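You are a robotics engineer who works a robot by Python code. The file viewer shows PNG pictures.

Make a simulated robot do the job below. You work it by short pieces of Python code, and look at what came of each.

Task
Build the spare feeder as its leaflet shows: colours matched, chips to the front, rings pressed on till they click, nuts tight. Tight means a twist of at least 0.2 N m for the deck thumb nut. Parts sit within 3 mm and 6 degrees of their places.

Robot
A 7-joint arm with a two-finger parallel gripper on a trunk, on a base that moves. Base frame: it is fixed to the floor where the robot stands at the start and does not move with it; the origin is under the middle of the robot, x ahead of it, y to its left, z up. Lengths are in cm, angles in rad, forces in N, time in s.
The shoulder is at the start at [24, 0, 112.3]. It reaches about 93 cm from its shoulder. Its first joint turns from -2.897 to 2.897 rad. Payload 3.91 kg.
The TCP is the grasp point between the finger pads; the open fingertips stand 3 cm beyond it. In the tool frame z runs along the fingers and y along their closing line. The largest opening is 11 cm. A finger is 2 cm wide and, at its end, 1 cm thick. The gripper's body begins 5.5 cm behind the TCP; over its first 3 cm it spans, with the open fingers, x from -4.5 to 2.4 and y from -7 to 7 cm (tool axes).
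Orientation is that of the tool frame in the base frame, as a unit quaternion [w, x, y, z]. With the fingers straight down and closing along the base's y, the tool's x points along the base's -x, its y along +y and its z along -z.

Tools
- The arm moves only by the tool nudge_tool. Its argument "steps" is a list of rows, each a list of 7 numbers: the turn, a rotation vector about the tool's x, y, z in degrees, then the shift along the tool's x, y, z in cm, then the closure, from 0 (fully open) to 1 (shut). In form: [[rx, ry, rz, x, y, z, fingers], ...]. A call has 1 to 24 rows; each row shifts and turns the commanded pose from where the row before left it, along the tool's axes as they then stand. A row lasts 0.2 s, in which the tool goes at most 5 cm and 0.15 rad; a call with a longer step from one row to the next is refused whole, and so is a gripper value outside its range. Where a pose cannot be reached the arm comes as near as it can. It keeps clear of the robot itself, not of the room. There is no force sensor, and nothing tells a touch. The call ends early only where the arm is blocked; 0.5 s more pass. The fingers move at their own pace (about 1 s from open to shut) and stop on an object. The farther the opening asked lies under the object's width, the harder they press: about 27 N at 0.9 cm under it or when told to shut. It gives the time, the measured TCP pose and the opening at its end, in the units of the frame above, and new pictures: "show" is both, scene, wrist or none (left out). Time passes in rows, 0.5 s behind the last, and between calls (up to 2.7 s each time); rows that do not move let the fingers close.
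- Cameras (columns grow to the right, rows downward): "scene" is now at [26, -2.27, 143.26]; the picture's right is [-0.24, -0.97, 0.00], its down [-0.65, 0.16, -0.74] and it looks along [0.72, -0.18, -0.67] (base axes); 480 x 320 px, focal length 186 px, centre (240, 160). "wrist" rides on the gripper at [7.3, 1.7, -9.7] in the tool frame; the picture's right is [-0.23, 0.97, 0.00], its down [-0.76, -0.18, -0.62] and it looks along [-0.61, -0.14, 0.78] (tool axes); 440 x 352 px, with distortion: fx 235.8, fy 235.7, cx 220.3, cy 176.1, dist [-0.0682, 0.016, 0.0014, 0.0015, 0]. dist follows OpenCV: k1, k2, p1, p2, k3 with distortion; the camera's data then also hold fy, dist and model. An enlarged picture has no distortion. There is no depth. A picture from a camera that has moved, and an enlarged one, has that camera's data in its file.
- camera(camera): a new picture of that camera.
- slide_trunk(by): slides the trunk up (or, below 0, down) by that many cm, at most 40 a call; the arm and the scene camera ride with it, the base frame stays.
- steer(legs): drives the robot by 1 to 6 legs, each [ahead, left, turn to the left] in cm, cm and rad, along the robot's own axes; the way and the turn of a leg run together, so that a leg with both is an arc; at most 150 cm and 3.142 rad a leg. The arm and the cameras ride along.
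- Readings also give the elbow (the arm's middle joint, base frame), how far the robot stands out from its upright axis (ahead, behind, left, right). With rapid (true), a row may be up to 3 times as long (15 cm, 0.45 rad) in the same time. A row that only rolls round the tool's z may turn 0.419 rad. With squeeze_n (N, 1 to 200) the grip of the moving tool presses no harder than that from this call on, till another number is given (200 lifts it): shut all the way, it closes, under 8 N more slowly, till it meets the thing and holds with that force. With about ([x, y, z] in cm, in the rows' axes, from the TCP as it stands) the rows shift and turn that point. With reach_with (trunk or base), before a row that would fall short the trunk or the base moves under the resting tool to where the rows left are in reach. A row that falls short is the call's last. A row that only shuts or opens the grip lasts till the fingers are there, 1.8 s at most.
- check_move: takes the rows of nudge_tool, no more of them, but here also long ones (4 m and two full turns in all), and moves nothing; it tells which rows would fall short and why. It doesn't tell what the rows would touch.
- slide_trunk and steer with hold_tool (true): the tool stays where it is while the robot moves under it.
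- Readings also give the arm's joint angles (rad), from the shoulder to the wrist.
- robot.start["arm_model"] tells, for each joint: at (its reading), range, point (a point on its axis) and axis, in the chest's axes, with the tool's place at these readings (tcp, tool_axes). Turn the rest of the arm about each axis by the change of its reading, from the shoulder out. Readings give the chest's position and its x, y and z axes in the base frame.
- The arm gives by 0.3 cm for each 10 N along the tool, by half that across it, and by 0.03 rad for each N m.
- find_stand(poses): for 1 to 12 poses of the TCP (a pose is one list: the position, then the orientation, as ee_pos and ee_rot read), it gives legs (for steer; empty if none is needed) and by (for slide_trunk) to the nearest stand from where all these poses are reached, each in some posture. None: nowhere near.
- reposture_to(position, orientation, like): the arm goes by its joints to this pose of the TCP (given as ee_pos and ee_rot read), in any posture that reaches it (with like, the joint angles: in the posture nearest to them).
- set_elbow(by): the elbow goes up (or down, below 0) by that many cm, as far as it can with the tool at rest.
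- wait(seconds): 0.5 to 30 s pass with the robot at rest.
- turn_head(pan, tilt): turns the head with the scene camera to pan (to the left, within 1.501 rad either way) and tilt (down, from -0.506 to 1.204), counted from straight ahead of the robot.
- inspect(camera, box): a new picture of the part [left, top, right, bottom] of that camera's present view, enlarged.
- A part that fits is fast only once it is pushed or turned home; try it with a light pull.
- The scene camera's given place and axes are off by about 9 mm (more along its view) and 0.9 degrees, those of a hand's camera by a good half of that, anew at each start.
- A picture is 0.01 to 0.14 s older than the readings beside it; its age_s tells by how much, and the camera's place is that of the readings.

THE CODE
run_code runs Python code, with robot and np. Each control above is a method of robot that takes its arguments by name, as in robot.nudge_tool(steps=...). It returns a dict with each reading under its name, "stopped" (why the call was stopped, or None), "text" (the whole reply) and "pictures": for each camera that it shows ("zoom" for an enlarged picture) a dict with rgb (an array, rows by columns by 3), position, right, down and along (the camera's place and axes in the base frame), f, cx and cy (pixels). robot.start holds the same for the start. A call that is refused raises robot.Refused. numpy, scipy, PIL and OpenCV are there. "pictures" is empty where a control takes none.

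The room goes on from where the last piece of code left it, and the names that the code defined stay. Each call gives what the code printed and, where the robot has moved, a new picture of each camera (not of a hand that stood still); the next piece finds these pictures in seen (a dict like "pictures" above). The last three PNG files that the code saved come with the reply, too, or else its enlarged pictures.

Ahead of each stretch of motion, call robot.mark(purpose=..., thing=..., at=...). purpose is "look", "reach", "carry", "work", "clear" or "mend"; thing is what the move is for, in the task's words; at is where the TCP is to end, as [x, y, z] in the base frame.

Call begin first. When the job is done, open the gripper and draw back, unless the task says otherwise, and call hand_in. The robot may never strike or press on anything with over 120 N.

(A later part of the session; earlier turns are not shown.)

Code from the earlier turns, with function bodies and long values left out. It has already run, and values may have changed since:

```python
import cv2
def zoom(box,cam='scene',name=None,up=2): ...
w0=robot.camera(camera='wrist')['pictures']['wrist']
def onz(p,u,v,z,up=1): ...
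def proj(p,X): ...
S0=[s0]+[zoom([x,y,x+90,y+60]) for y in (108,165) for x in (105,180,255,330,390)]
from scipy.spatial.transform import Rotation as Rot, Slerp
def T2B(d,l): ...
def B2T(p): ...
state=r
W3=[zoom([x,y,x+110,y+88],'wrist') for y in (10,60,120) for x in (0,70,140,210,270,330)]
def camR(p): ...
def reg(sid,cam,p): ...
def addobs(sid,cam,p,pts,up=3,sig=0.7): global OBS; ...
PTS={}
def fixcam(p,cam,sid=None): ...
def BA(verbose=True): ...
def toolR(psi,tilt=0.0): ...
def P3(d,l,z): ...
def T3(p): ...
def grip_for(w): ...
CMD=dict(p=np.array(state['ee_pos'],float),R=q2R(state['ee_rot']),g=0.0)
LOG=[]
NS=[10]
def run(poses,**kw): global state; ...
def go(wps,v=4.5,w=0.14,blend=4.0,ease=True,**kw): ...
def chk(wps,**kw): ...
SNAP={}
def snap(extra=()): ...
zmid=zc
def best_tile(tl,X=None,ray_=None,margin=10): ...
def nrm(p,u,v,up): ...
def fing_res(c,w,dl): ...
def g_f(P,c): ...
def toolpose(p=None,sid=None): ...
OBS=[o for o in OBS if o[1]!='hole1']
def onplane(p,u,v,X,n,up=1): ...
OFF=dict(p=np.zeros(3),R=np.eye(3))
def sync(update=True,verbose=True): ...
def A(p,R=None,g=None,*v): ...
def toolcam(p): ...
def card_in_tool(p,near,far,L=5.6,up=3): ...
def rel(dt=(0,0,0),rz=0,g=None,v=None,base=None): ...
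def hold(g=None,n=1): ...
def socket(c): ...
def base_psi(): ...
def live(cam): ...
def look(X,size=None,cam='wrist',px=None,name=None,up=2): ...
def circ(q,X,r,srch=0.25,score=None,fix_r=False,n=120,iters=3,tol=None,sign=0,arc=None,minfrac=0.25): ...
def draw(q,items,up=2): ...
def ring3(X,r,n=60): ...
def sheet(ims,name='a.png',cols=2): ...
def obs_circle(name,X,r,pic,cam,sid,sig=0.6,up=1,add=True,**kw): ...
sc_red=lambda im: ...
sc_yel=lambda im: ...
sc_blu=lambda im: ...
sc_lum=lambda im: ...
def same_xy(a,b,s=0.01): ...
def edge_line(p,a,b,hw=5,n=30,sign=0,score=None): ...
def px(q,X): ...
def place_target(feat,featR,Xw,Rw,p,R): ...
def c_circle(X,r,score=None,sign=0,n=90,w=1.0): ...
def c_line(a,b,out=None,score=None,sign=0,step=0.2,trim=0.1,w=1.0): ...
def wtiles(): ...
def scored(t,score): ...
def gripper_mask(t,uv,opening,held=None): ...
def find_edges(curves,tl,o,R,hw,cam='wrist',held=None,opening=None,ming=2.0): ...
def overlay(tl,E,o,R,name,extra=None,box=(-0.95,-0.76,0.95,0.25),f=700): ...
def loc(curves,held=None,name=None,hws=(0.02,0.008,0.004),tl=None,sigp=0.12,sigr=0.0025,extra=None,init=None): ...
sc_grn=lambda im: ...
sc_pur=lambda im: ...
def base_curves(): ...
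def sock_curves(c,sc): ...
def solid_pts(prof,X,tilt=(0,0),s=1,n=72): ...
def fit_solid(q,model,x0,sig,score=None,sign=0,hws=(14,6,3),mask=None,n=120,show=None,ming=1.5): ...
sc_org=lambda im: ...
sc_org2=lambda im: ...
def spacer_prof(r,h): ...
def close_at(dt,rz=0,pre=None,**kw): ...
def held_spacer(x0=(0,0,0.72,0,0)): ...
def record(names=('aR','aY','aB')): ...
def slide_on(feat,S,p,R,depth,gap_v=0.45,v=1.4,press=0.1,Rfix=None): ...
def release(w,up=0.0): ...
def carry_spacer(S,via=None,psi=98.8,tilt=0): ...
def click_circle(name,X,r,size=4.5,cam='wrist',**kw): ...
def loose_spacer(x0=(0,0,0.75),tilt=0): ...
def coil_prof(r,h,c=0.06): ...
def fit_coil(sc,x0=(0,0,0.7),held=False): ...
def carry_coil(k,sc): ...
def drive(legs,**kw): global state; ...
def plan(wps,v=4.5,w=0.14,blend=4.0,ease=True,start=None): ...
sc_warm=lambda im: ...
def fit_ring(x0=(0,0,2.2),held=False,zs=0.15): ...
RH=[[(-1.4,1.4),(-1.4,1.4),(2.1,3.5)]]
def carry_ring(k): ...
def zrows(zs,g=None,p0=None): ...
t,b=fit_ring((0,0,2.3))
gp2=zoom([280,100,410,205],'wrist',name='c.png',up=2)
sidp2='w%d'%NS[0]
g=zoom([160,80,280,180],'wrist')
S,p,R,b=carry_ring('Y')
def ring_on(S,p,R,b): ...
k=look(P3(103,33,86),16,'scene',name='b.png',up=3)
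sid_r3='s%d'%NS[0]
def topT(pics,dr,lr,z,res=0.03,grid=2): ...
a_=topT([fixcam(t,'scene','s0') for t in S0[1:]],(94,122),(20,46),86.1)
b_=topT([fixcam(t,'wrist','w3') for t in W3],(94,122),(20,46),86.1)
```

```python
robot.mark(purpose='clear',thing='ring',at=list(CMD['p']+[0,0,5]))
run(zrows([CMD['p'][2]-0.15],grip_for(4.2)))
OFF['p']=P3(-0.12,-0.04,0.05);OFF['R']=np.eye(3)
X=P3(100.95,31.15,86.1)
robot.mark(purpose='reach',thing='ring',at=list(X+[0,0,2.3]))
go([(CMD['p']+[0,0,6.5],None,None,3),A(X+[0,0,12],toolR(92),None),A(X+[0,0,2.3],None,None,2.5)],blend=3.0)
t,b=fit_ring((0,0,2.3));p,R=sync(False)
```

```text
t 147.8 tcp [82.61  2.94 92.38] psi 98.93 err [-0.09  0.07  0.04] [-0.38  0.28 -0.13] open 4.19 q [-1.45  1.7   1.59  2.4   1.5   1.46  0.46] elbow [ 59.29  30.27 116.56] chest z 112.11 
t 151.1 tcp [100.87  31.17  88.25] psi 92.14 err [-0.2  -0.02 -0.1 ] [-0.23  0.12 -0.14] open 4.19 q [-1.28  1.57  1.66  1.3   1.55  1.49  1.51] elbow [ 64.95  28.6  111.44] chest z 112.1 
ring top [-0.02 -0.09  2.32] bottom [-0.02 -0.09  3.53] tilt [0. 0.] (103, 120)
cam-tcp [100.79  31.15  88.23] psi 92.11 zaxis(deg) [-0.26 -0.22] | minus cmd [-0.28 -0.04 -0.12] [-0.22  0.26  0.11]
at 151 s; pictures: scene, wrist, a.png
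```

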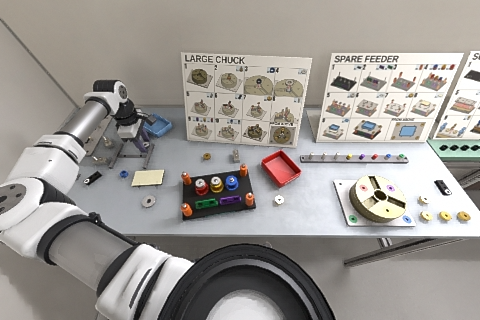

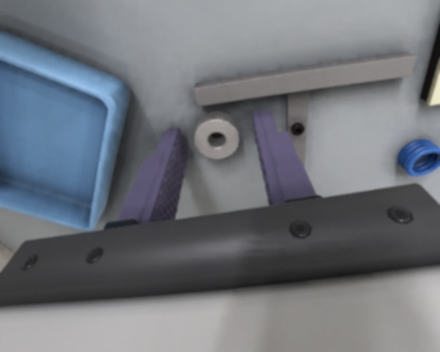

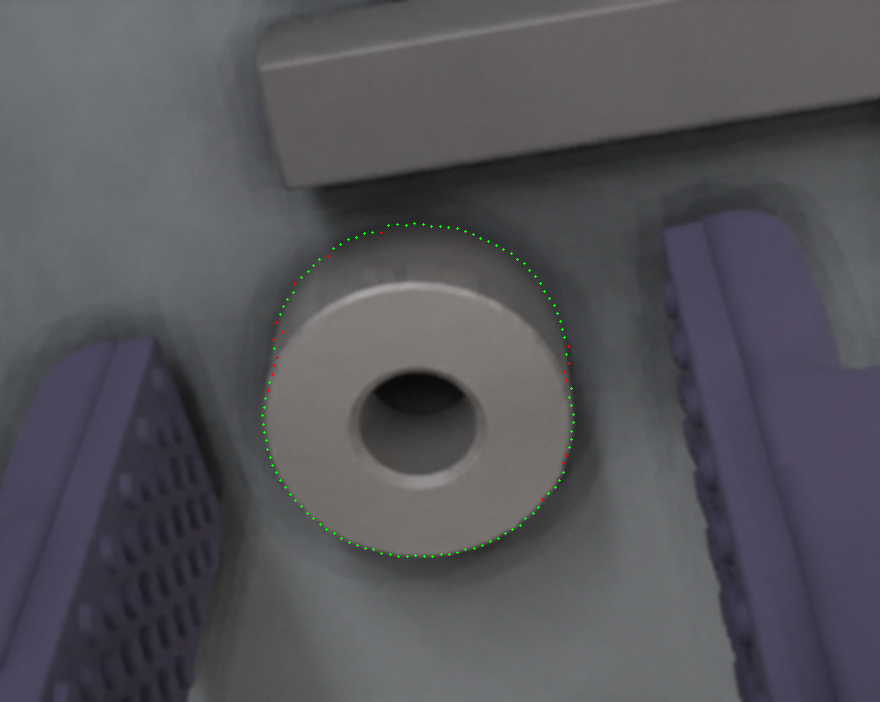

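```python
sid_tray=snap()
close_at((t[0],t[1],0.05),pre=3.3)
assert 2.2<state['opening']<2.7
S,p,R,b=carry_ring('B')
```

```text
t 152.5 tcp [100.98  31.16  88.34] psi 92.14 err [-0.18 -0.05  0.04] [-0.23  0.12 -0.14] open 2.44 q [-1.27  1.57  1.66  1.29  1.55  1.49  1.51] elbow [ 64.8   28.63 111.83] chest z 112.1 
t 155.7 tcp [83.28 -2.13 93.94] psi 98.84 err [-0.03 -0.15  0.11] [ 0.02  0.16 -0.04] open 2.44 q [-1.3   1.72  1.57  2.41  1.47  1.46  0.3 ] elbow [ 63.75  28.37 117.94] chest z 112.57 
loc: tcp [83.21 -2.08 93.93] psi 98.82 z [-0.06 -0.04] | -cmd [-0.09 -0.1   0.1 ] [-0.04  0.06  0.02] | n 69 inl 62 med 0.0005 dx [-0.06 -0.01 -0.13] [ 0.   -0.04  0.01]
ring top [ 0.04 -0.01  2.26] bottom [ 0.04 -0.01  3.47] tilt [0.01 0.01] (70, 72)
post in tool [-0.07  0.03  3.83]
at 156 s; pictures: scene, wrist, b.png, a.png
```

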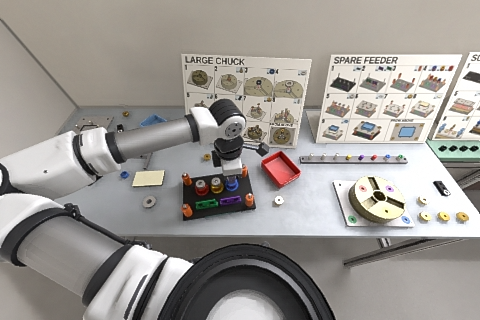

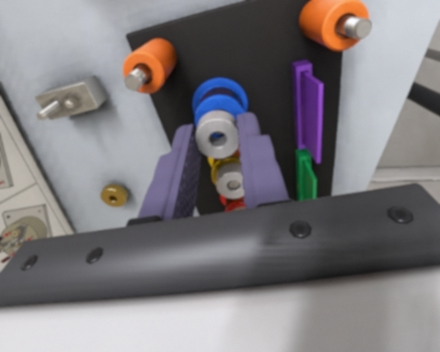

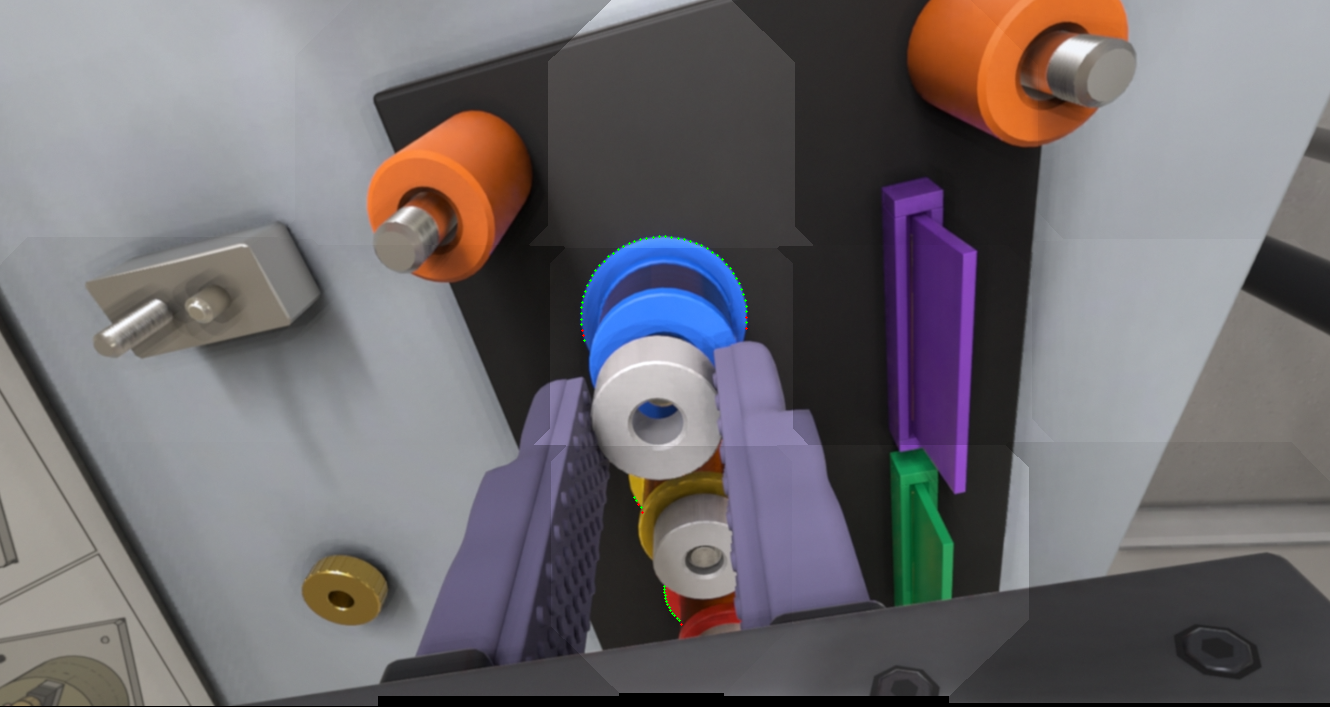

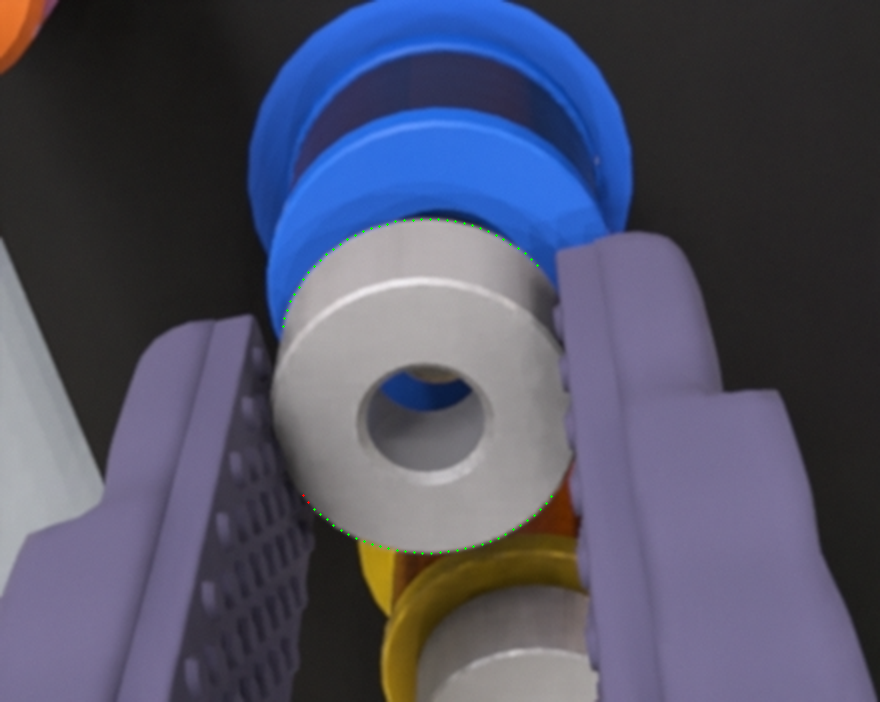

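```python
ring_on(S,p,R,b)
```

```text
t 157.0 tcp [83.16 -2.05 92.54] psi 98.77 err [-0.09 -0.18  0.17] [0.11 0.23 0.03] open 2.47 q [-1.3   1.71  1.61  2.42  1.51  1.44  0.3 ] elbow [ 64.25  28.52 117.1 ] chest z 112.57 
loc: tcp [83.1  -1.94 92.63] psi 98.89 z [ 0.03 -0.01] | -cmd [-0.14 -0.06  0.26] [-0.01 -0.03  0.09] | n 59 inl 58 med 0.0004 dx [ 0.06  0.06 -0.05] [-0.02  0.02  0.01]
ring top [ 0.04 -0.02  2.27] bottom [ 0.04 -0.02  3.48] tilt [0.01 0.05] (71, 73)
ring bottom z 89.14842421996659
t 160.7 tcp [83.16 -1.95 93.33] psi 98.77 err [-0.08 -0.08  1.77] [0.2  0.31 0.03] open 1.15 q [-1.3   1.71  1.58  2.41  1.49  1.46  0.31] elbow [ 64.25  28.52 117.1 ] chest z 112.46 
loc: tcp [83.12 -1.89 93.43] psi 98.94 z [ 0.11 -0.13] | -cmd [-0.12 -0.02  1.87] [-0.13 -0.11  0.14] | n 63 inl 63 med 0.0002 dx [ 0.11  0.   -0.06] [0.01 0.04 0.02]
t 163.3 tcp [83.23 -1.95 92.75] psi 98.84 err [-0.02 -0.08  0.29] [ 0.02  0.16 -0.04] open 2.44 q [-1.3   1.7   1.6   2.41  1.5   1.45  0.31] elbow [ 63.77  28.64 117.01] chest z 112.36 
loc: tcp [83.14 -1.87 92.77] psi 98.85 z [-0.08 -0.07] | -cmd [-0.1   0.    0.31] [-0.07  0.08  0.05] | n 61 inl 61 med 0.0003 dx [ 0.01 -0.02 -0.09] [ 0.02  0.   -0.01]
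ring top [ 0.13 -0.02  2.52] bottom [ 0.13 -0.02  3.73] tilt [ 0.   -0.03] (74, 74)
t 163.7 tcp [83.23 -1.95 92.75] psi 98.84 err [-0.02 -0.08  0.11] [ 0.02  0.16 -0.04] open 2.43 q [-1.3   1.71  1.59  2.42  1.5   1.45  0.31] elbow [ 64.11  28.51 117.15] chest z 112.35 
loc: tcp [83.14 -1.86 92.76] psi 98.85 z [-0.04 -0.09] | -cmd [-0.1   0.01  0.12] [-0.09  0.04  0.05] | n 61 inl 61 med 0.0004 dx [ 0.01 -0.03 -0.09] [ 0.02  0.01 -0.01]
ring top [ 0.13 -0.02  2.52] bottom [ 0.13 -0.02  3.73] tilt [ 0.   -0.06] (73, 73)
ring bottom before/after pull 89.03479551118937 89.03001546319383
at 164 s; pictures: scene, wrist, a.png
```

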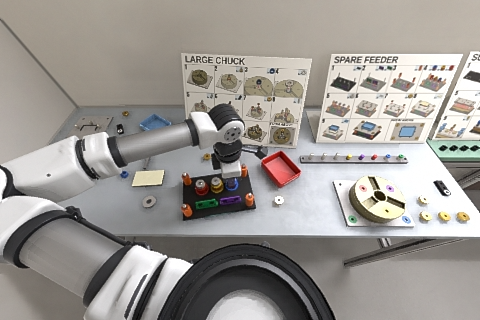

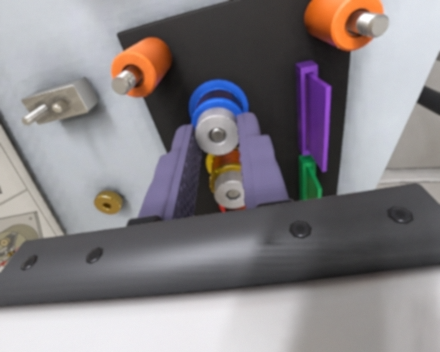

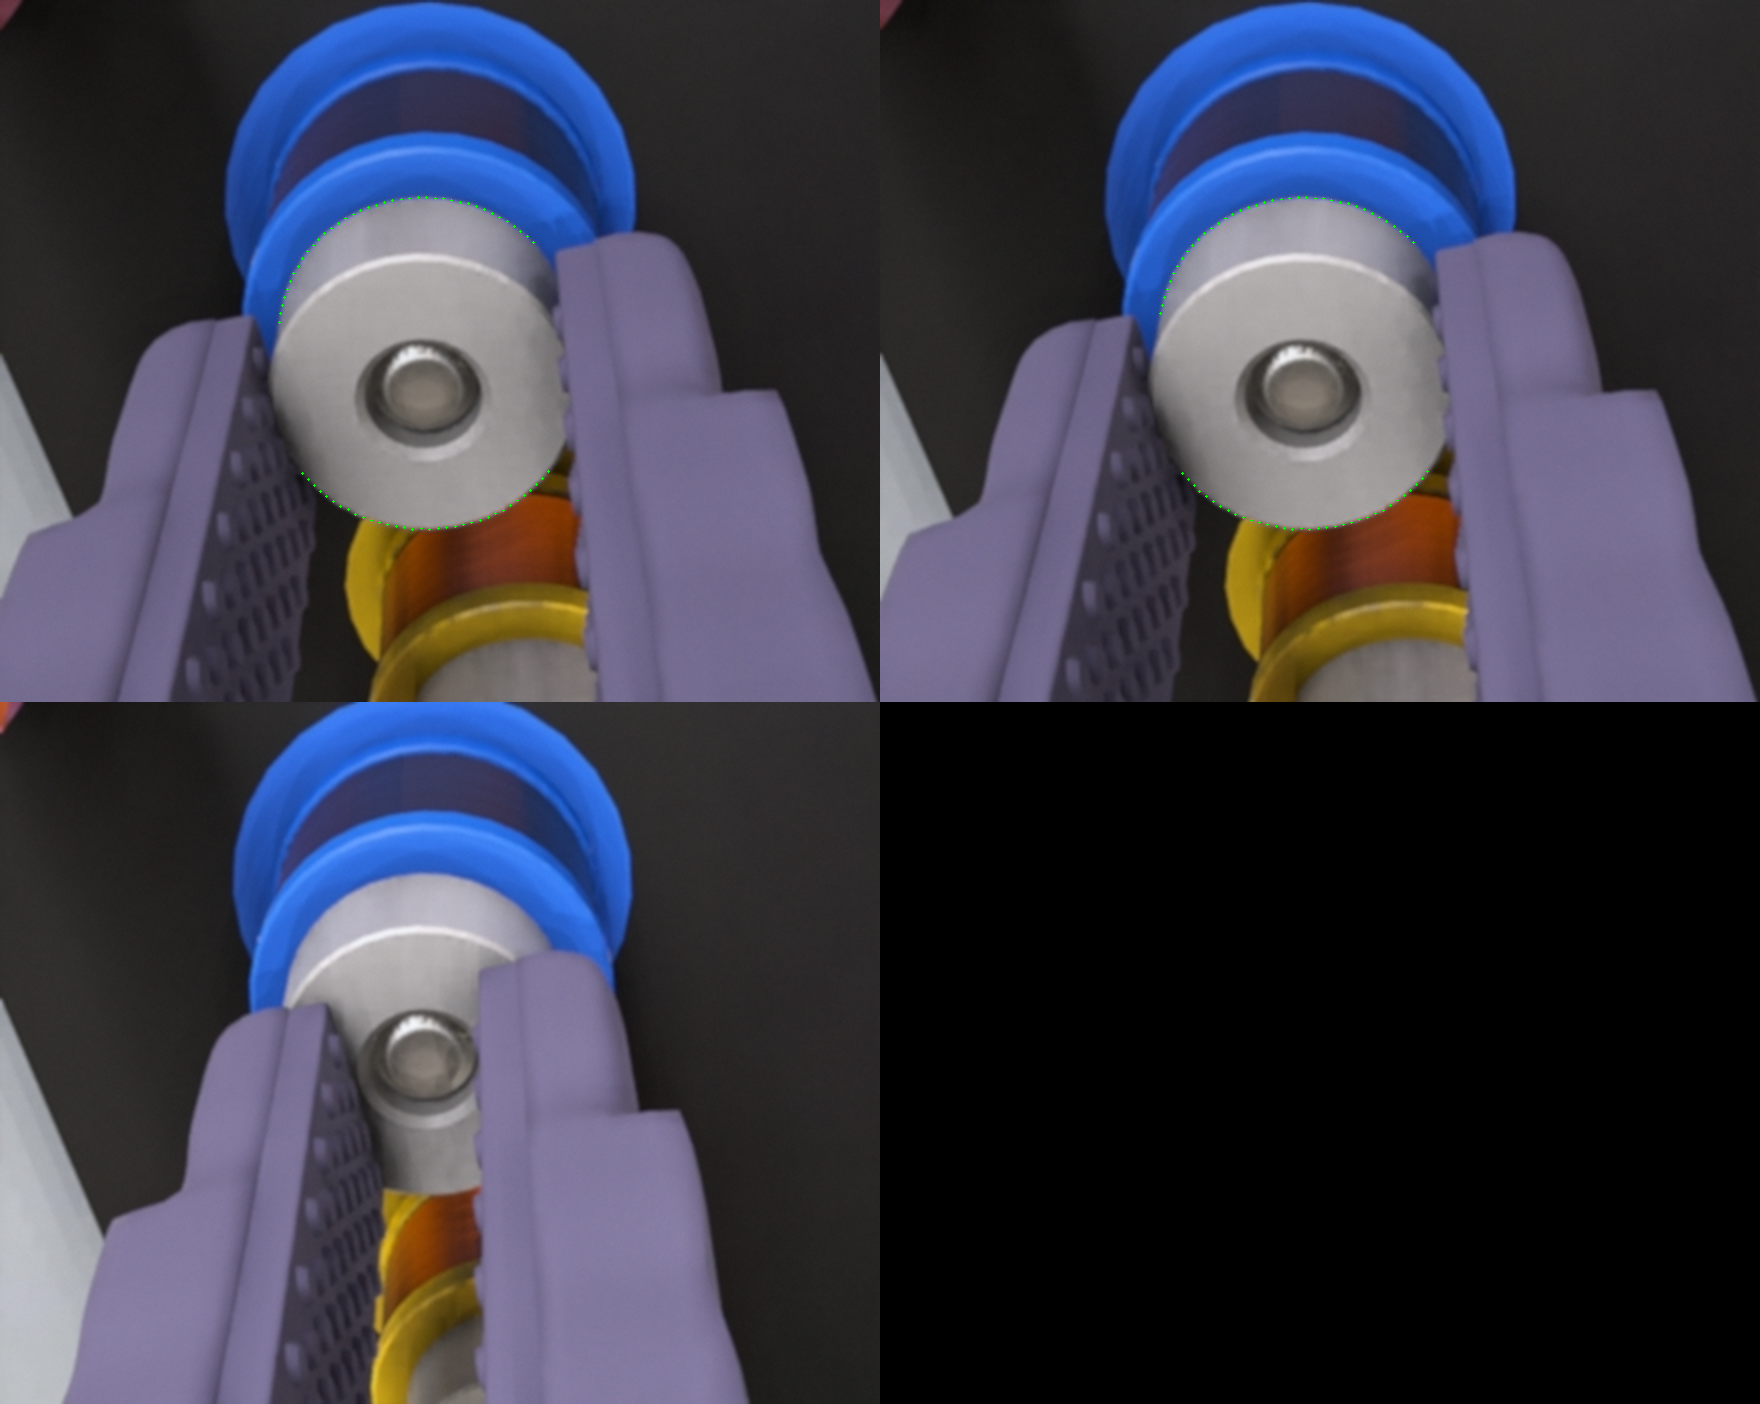

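```python
for sid_,uv in(('w14',[(328,75),(392,72),(375,117)]),('w23',[(386,88),(369,138)]),('w29',[(319,61),(387,56),(368,95)]),('w44',[(336,17),(405,17),(319,101),(378,96)])):
    if sid_ in SNAP:
        t=SNAP[sid_]['tiles'][0];q=fixcam(t,'wrist');q.update(f=235.8,fy=235.7,cx=220.3,cy=176.1,dist=w0['dist'])
        print(sid_,T3(q['position']),[T3(onz(q,*x,0))[:2] for x in uv])
print(list(SNAP))
BA(False)
for n_ in PTS:
    if n_[0]=='d' or n_[:3] in('nut','pad'):print(n_,T3(PTS[n_]))
a_=topT([fixcam(t,'wrist','w11') for t in SNAP['w11']['tiles']],(95,120),(49,66),85.57,res=0.025,grid=2)
b_=topT([fixcam(zmid,'scene','s11')],(95,120),(49,66),85.57,res=0.025,grid=2)
sheet([a_,b_])
```

```text
w14 [ 75.26  -1.47 103.73] [array([32.03, 28.98]), array([ 4.42, 29.  ]), array([ 5.36, 49.79])]
w23 [ 76.35  -8.76 103.74] [array([ 5.07, 28.68]), array([ 4.73, 54.31])]
w29 [ 73.26   3.74 107.96] [array([33.57, 29.63]), array([ 4.48, 28.74]), array([ 7.67, 45.74])]
w44 [ 76.1  -14.28 107.68] [array([32.25, -4.41]), array([ 4.8 , -3.36]), array([33.08, 29.77]), array([ 5.29, 28.62])]
['w11', 'w14', 'w15', 'w16', 'w17', 'w18', 'w19', 'w21', 'w23', 'w24', 'w25', 'w27', 'w29', 'w30', 'w34', 'w35', 'w39', 'w40', 'w44', 'w45', 'w49', 'w50', 'w54', 'w55', 'w61', 'w62', 'w66', 'w67', 'w68', 'w69', 'w70', 'w71', 'w74', 'w76', 'w77', 'w81', 'w82', 'w83', 'w84', 'w85', 'w87', 'w89', 'w90', 'w91', 'w92', 'w93']
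padBL [89.04 31.1  85.99]
padBR [89.49 21.5  85.99]
padFL [83.47 30.82 86.  ]
padFR [83.98 21.28 86.  ]
dhBL [116.74  62.62  85.63]
dhFR [98.27 52.14 85.63]
dpB [113.44  57.43  87.36]
dpBL [110.97  61.87  87.37]
dpF [101.53  57.41  87.37]
dpFL [103.98  61.86  87.38]
dpFR [104.01  52.95  87.36]
nutB [94.9   7.08 86.41]
nutD [ 77.12 -61.74  86.29]
at 164 s; pictures: a.png
```

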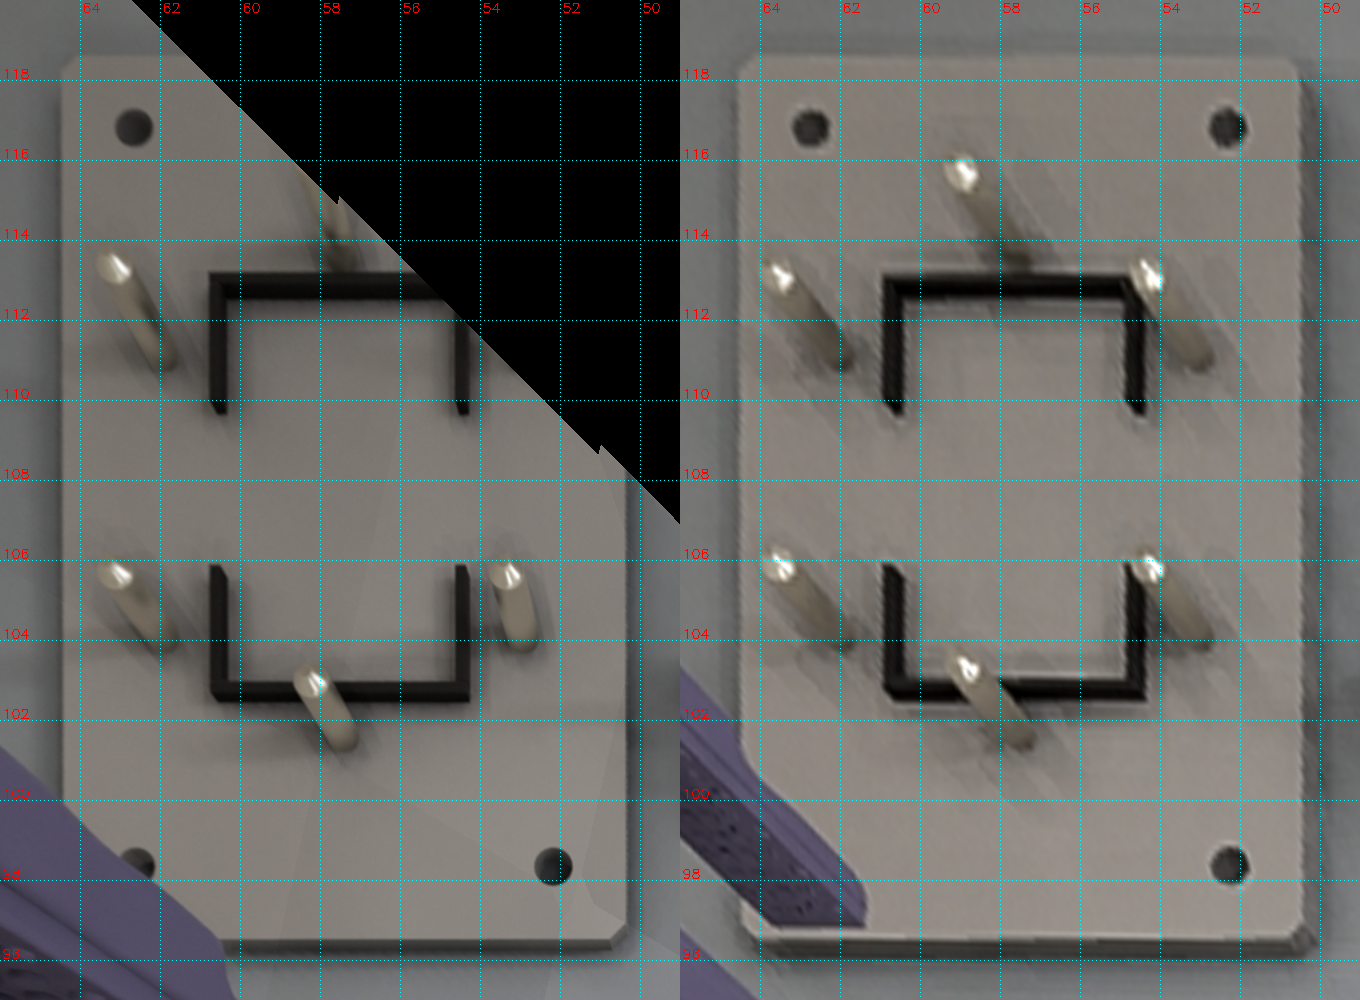

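```python
robot.mark(purpose='clear',thing='ring',at=list(CMD['p']+[0,0,7]))
run(zrows([CMD['p'][2]-0.15],grip_for(4.2)))
go([(CMD['p']+[0,0,7.5],None,None,3.5)])
PG=P3(103.98-0.65,57.4,85.63+3.15)
robot.mark(purpose='reach',thing='deck',at=list(PG))
r=drive([[2.5,29,0]])
k=look(PTS['aY'],16,'scene',name='b.png',up=3)
OFF['p']=P3(-0.1,-0.03,0.1);OFF['R']=np.eye(3)
wps=[A(PG+[0,0,8],toolR(0),0.0),A(PG+[0,0,3],None,None,2.5)]
chk(wps);go(wps,blend=3)
sync();sid=snap()
overlay(wtiles(),np.zeros((0,9)),*[(q['position'],camR(q)) for q in[fixcam(wtiles()[0],'wrist')]][0],'a.png')
```

```text
t 164.4 tcp [83.2  -1.95 92.75] psi 98.84 err [-0.04 -0.07  0.26] [ 0.02  0.16 -0.04] open 4.22 q [-1.3   1.71  1.6   2.42  1.5   1.45  0.31] elbow [ 64.02  28.5  117.31] chest z 112.36 
t 165.7 tcp [ 83.14  -1.8  100.16] psi 98.93 err [-0.11  0.07  0.17] [ 0.02  0.16 -0.13] open 4.22 q [-1.33  1.78  1.38  2.38  1.29  1.54  0.34] elbow [ 62.96  28.21 120.81] chest z 112.36 
base [29.33 24.16] -0.37 shoulder [53.65 24.28]
t 168.8 tcp [ 85.68  27.48 100.22] psi 99.09 err [-0.09  0.19  0.23] [ 0.02  0.16 -0.17] open 4.22 q [-1.33  1.78  1.38  2.38  1.29  1.54  0.34] elbow [ 65.64  57.27 121.03] chest z 112.42 
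would fall short: row 14 (row 14: joint 7 at its end (1 is at the shoulder); short by 0.4 cm and 0.017 rad; another posture of the arm reaches the last pose; with reach_with the robot looks for a place from which the rows are in reach)
t 172.0 tcp [103.2   57.17  95.55] psi 0.71 err [-0.23 -0.26  3.87] [ 0.32 -0.17 -0.71] open 10.95 q [-1.29  1.6   1.51  1.4   1.55  1.63  3.01] elbow [ 67.04  57.7  113.76] chest z 112.42 
cam-tcp [103.16  57.07  95.66] psi 0.86 zaxis(deg) [ 0.34 -0.24] | minus cmd [-0.27 -0.36  3.98] [-0.24 -0.34  0.86]
at 172 s; pictures: scene, wrist, b.png, a.png
```

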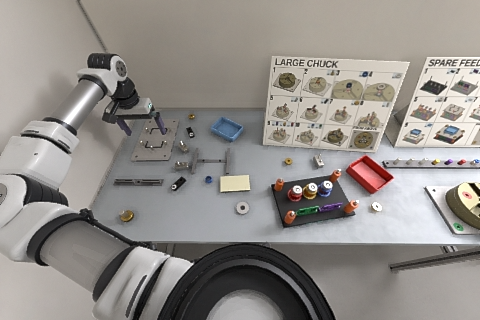

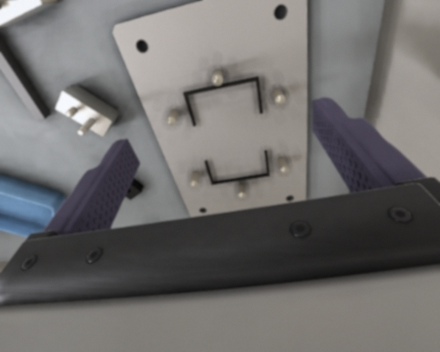

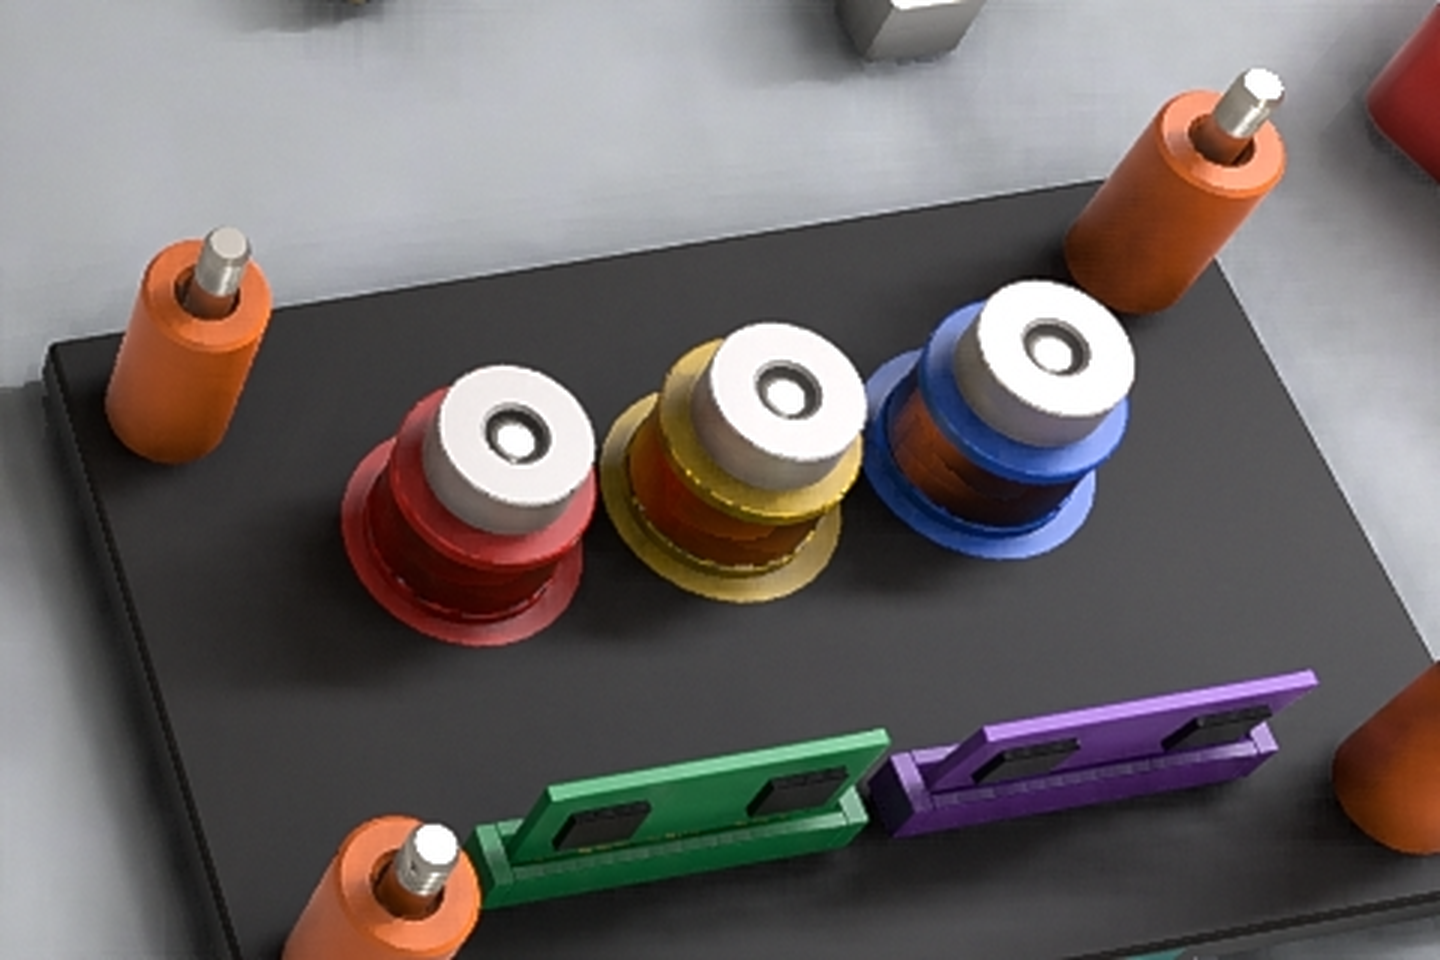

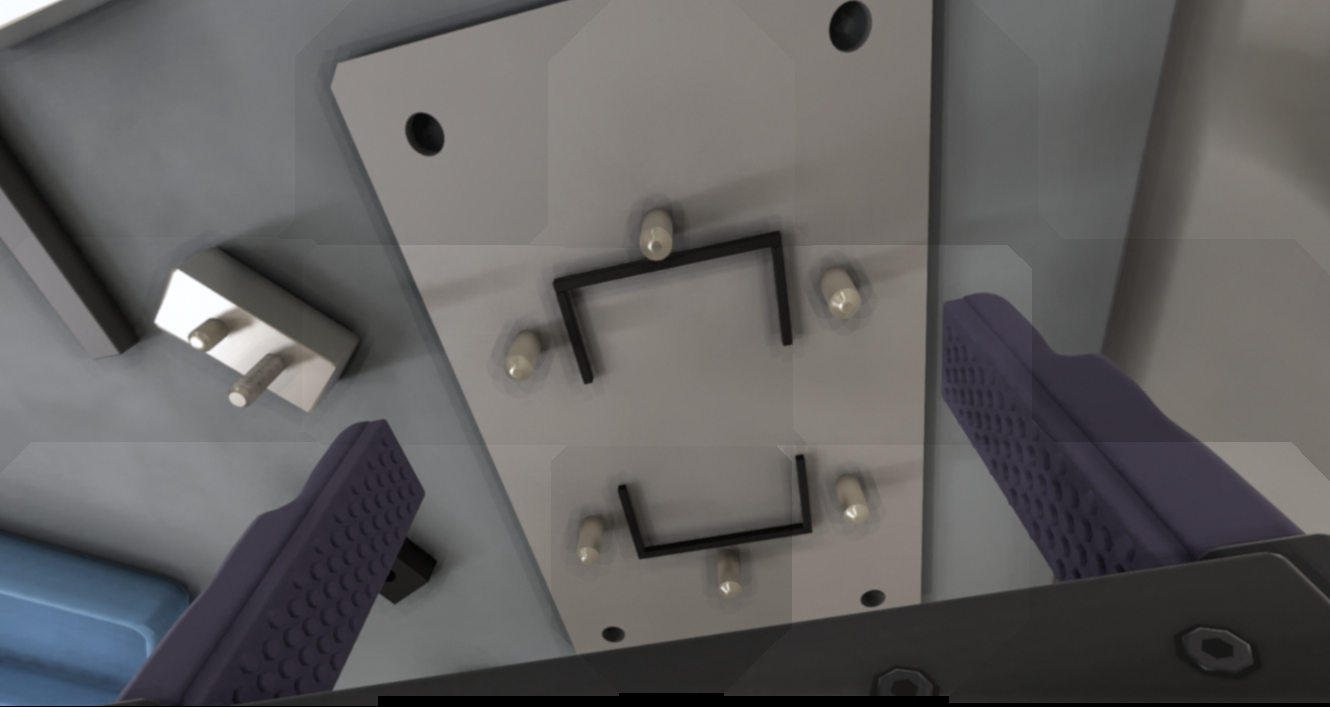

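```python
print(LOG[-1][2]['text'])
_run=run
def run(poses,**kw):
    r=_run(poses,**kw)
    if 'short' in r['text']:
        print(r['text']);raise RuntimeError('fell short')
    return r
sid='w%d'%NS[0];ims=[]
ZD=85.63;DC=P3(107.5,57.4,ZD)
for n_,(u,v) in dict(dhFR=(-9.19,-5.2),dhFL=(-9.19,5.2),dhBL=(9.19,5.2),dhBR=(9.19,-5.2)).items():
    X=DC+P3(u,v,0);ims.append(obs_circle(n_,X,0.475,look(X,2.5),'wrist',sid,srch=0.3,score=sc_lum,sign=1,sig=0.6)[0])
k1=look(DC+P3(-4,4,0.8),5.5);k2=look(DC+P3(-4,-4,0.8),5.5)
sheet(ims,'a.png',4);sheet([draw(k1,[]),draw(k2,[])],'b.png')
k3=look(P3(116,48,87),16,'scene',name='c.png',up=3);sid_k3='s%d'%NS[0]
```

```text
clock: 172.0
ee_pos: [116.79, 16.68, 95.55]
ee_rot: [0.001, 0.175, 0.985, -0.003]
opening: 10.95
joint angles: [-1.288, 1.6, 1.51, 1.401, 1.548, 1.632, 3.014]
elbow: [83.19, 30.05, 113.76]
out of reach, approached as far as the arm can: row 14 (row 14: joint 7 at its end (1 is at the shoulder); short by 0.4 cm and 0.017 rad)
joints allow a turn about the tool's z of: [0.0, -5.934]
trunk travel left (down, up): [-63.9, 4.3]
robot x, y, heading: [36.02, 12.16, -0.37]
stands out: [78.1, 34.0, 40.4, 34.0]
chest position: [49.44, 7.14, 112.42]
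chest axes: [[0.9347, -0.3555, 0.0], [0.3555, 0.9347, 0.0001], [0.0, -0.0001, 1.0]]
head pan, tilt: [0.0, 0.949]
dhFR w97 [98.36 52.03 85.63] r 0.479 frac 1.00
dhFL w97 [98.34 62.4  85.63] r 0.480 frac 1.00
dhBL w97 [116.79  62.46  85.63] r 0.480 frac 1.00
dhBR w97 [116.82  52.03  85.63] r 0.479 frac 1.00
at 172 s; pictures: a.png, b.png, c.png
```

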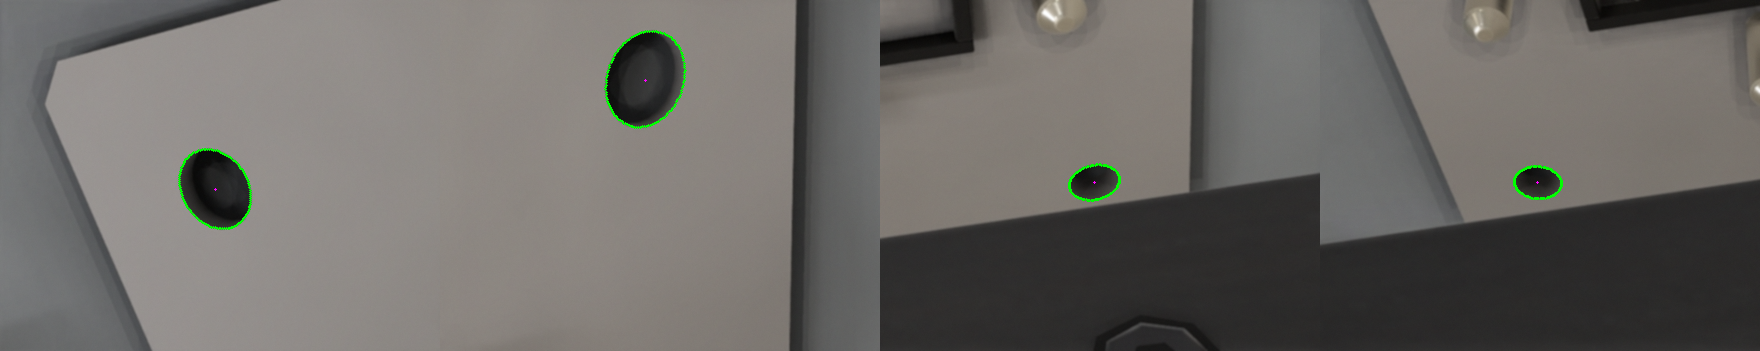

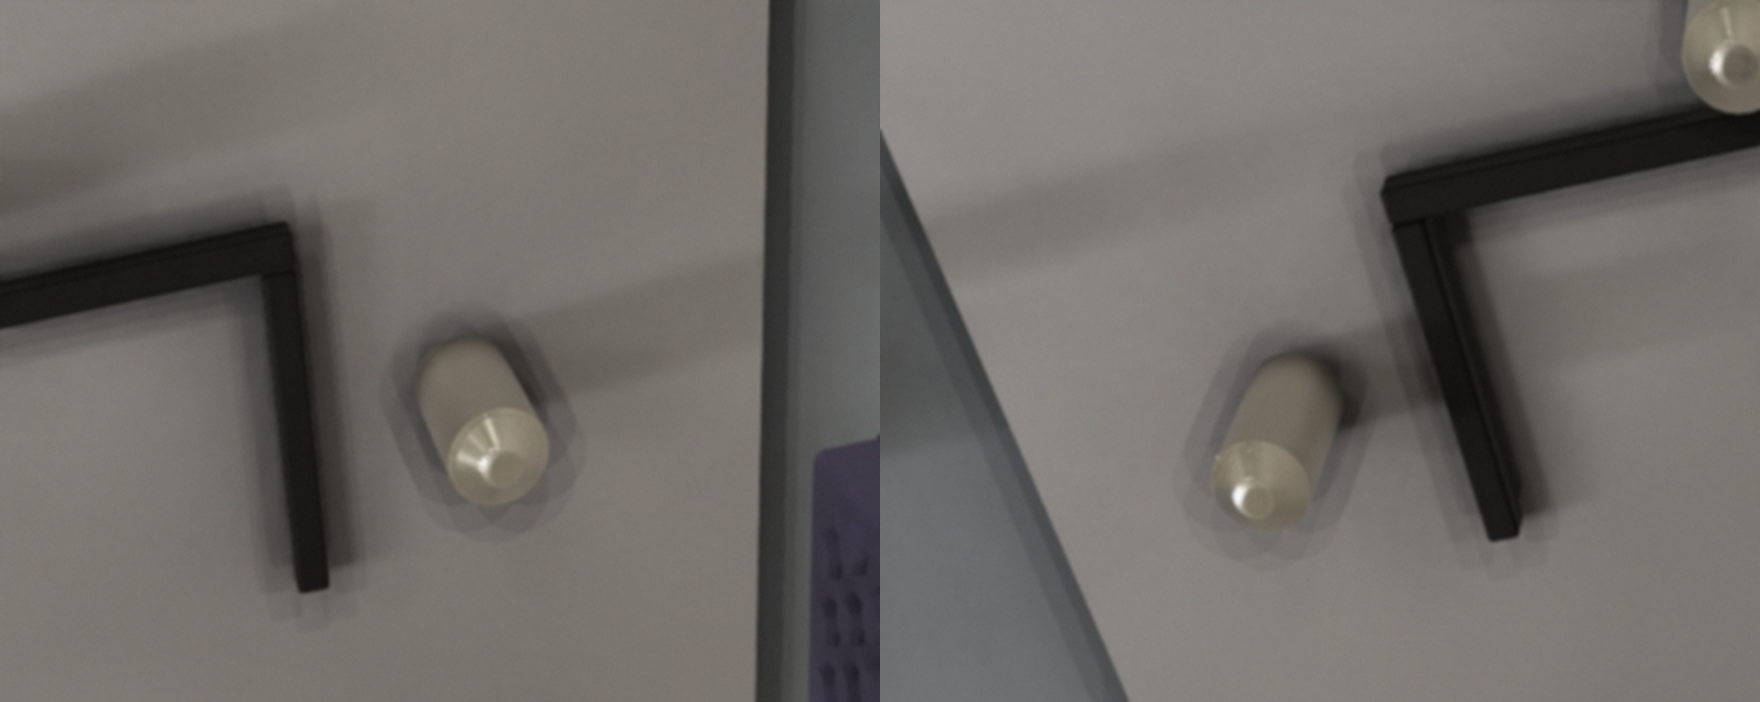

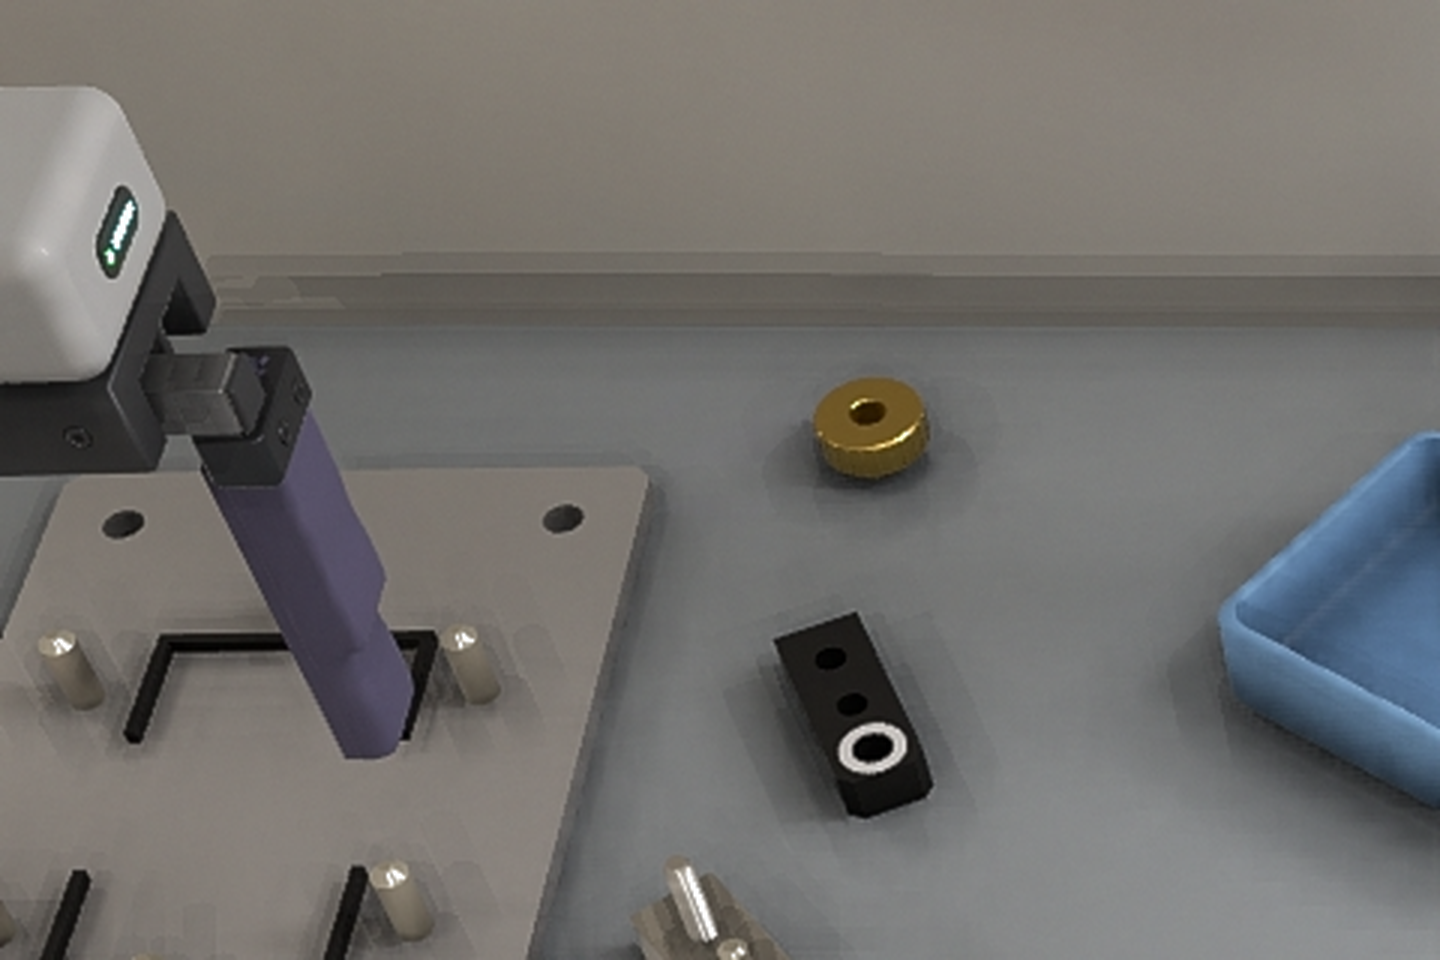

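```python
addobs(sid,'wrist',k1,dict(dpFL=(505,467)),up=2);addobs(sid,'wrist',k2,dict(dpFR=(1257-880,501),dpF=(1739-880,66)),up=2)
addobs(sid_k3,'scene',k3,dict(dhBL=(123,524),dhBR=(563,518),nutA=(867,411)))
OBS=[o for o in OBS if not(o[1][:2]=='dp' and o[0]!=sid and o[0] not in('w12','w21'))]
addobs('s0','scene',best_tile([fixcam(t,'scene','s0') for t in S0[1:]],P3(119.6,45.3,86.3)),{})
BA()
H={k:PTS['dh'+k] for k in('FR','FL','BL','BR')};DC=np.mean(list(H.values()),0)
uu=(H['BL']+H['BR']-H['FL']-H['FR'])/2;vv=(H['BL']+H['FL']-H['BR']-H['FR'])/2;print(T3(DC),np.linalg.norm(uu),np.linalg.norm(vv),np.degrees(np.arctan2(*B2T(uu)[::-1])))
SC=np.mean([PTS['s'+k] for k in('FR','FL','BL','BR')],0);su=(PTS['sFL']+PTS['sBL']-PTS['sFR']-PTS['sBR'])/2;sv=(PTS['sBL']+PTS['sBR']-PTS['sFL']-PTS['sFR'])/2
print('studs',T3(SC),np.linalg.norm(su),np.linalg.norm(sv),np.degrees(np.arctan2(*B2T(su)[::-1])),np.degrees(np.arctan2(*B2T(sv)[::-1])))
a=np.arctan2(uu[1],uu[0]);RD=Rot.from_rotvec([0,0,a]).as_matrix();toD=lambda X:RD.T@(X-DC)
for n_ in('dpF','dpFL','dpFR'):print(n_,toD(PTS[n_]))
q1=fixcam(k1,'wrist',sid);q2=fixcam(k2,'wrist',sid)
for h in(0.3,0.4,0.5):print(h,[toD(onz(q_,*uv,DC[2]+h,2)) for q_,uv in((q1,(290,234)),(q1,(328,586)),(q1,(300,591)),(q2,(502,192)),(q2,(611,541)),(q2,(639,535)))])
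print('bottom',toD(onz(q1,285,222,DC[2],2)),toD(onz(q2,507,177,DC[2],2)),'edges',toD(onz(q1,765,200,DC[2],2)),toD(onz(q2,120,400,DC[2],2)))
q3=fixcam(k3,'scene',sid_k3);print('nutA',T3(onz(q3,867,411,86.35,3)),'back edge',T3(onz(q3,867,326,84.95,3)),'band',T3(onz(q3,867,252,84.95,3)))
```

```text
rms 0.52 n 229
wrist [0.16 0.38 0.56] [-0.29 -0.25 -0.59] +- [0.02 0.02 0.02] [0.08 0.06 0.05]
scene [-0.37 -1.01  1.98] [0.16 0.2  0.76] +- [0.1  0.11 0.07] [0.1  0.08 0.07]
  out ('w14', 'pFL') [2.17 1.44]
[107.47  57.33  85.65] 18.409591912026684 10.38091555811692 0.13827183957721134
studs [80.44  2.4  92.49] 18.37804781767797 10.361467566730077 98.86077735107025 8.895335547520983
dpF [-5.95  0.01  1.82]
dpFL [-3.48  4.49  1.83]
dpFR [-3.47 -4.37  1.71]
0.3 [array([-5.14,  3.13,  0.3 ]), array([-2.03,  3.13,  0.3 ]), array([-2.03,  2.88,  0.3 ]), array([-5.13, -3.13,  0.3 ]), array([-2.01, -3.13,  0.3 ]), array([-2.02, -2.88,  0.3 ])]
0.4 [array([-5.17,  3.12,  0.4 ]), array([-2.08,  3.13,  0.4 ]), array([-2.08,  2.88,  0.4 ]), array([-5.16, -3.1 ,  0.4 ]), array([-2.06, -3.11,  0.4 ]), array([-2.06, -2.86,  0.4 ])]
0.5 [array([-5.2 ,  3.11,  0.5 ]), array([-2.12,  3.12,  0.5 ]), array([-2.13,  2.87,  0.5 ]), array([-5.19, -3.08,  0.5 ]), array([-2.11, -3.09,  0.5 ]), array([-2.11, -2.83,  0.5 ])]
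bottom [-5.15  3.12  0.  ] [-5.15 -3.13  0.  ] edges [-4.51  6.99  0.  ] [-4.   -6.97  0.  ]
nutA [119.51  45.21  86.35] back edge [124.32  46.19  84.95] band [127.22  46.59  84.95]
at 172 s; pictures: none, as the robot has not moved
```

```python
def deck_curves(DC,RD,edges=True):
    W=lambda u,v,z=0:DC+RD@np.array([u,v,z]);C=[]
    for su_ in(1,-1):
        for sv_ in(1,-1):
            c=c_circle([0,0,0],0.48,sc_lum,1,n=40);c['P']=(c['P']+[9.2*su_,5.19*sv_,0])@RD.T+DC;c['T']=c['T']@RD.T;c['N']=c['N']@RD.T;C.append(c)
    if edges:
        for s in(1,-1):C.append(c_line(W(-10.3,6.98*s),W(10.3,6.98*s),out=RD[:,1]*s,step=0.3,w=0.6))
    return C
def rail_curves(DC,RD,cam):
    """outline edges of the black rails as seen from the camera place cam"""
    W=lambda u,v,z=0:DC+RD@np.array([u,v,z]);c=RD.T@(cam-DC);C=[];h=0.35
    for s in(1,-1):
        for u,o,vr in((5.15*s,s,3.1),(4.9*s,-s,2.6)):
            z=0 if (c[0]-u)*o>0 else h;C.append(c_line(W(u,-vr,z),W(u,vr,z),out=RD[:,0]*o,score=sc_lum,sign=1,step=0.15))
        for t in(1,-1):
            for v,o in((3.125*t,t),(2.875*t,-t)):
                z=0 if (c[1]-v)*o>0 else h;C.append(c_line(W(2.3*s,v,z),W(4.5*s,v,z),out=RD[:,1]*o,score=sc_lum,sign=1,step=0.15))
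    return C
def deck_loc(DC,RD,name=None,**kw):
    cam=fixcam(wtiles()[0],'wrist')['position'];return loc(deck_curves(DC,RD)+rail_curves(DC,RD,cam),name=name,**kw)
p,R=deck_loc(DC,RD)
CMD['p']=p-P3(-0.15,-0.03,0.05);CMD['R']=R
PG=DC+RD@np.array([-3.48-0.55,0,3.15]);RG=toolR(2.2)
OFF['p']=p-CMD['p'];OFF['R']=np.eye(3)
go([A(PG+[0,0,2.4],RG,None,1.5)])
p,R=deck_loc(DC,RD,'a.png');print(T3(PG),R.T@(PG-p))
```

```text
loc: tcp [103.1   57.16  95.65] psi 0.90 z [ 0.25 -0.2 ] | -cmd [-0.33 -0.27  3.97] [-0.2  -0.25  0.9 ] | n 504 inl 502 med 0.0004 dx [ 0.07 -0.05 -0.04] [ 0.09  0.04 -0.02]
t 173.2 tcp [103.47  57.42  91.16] psi 1.97 err [-0.12  0.07  0.01] [0.04 0.23 0.23] open 10.95 q [-1.28  1.55  1.56  1.39  1.59  1.58  3.  ] elbow [ 67.47  57.61 111.52] chest z 112.42 
loc: tcp [103.29  57.35  91.25] psi 2.22 z [-0.39  0.07] | -cmd [-0.3 -0.   0.1] [0.07 0.39 0.02] | n 334 inl 316 med 0.0004 dx [ 0.04 -0.16 -0.08] [ 0.11  0.06 -0.06]
[103.44  57.32  88.8 ] [-0.17 -0.04  2.45]
at 173 s; pictures: scene, wrist, a.png
```

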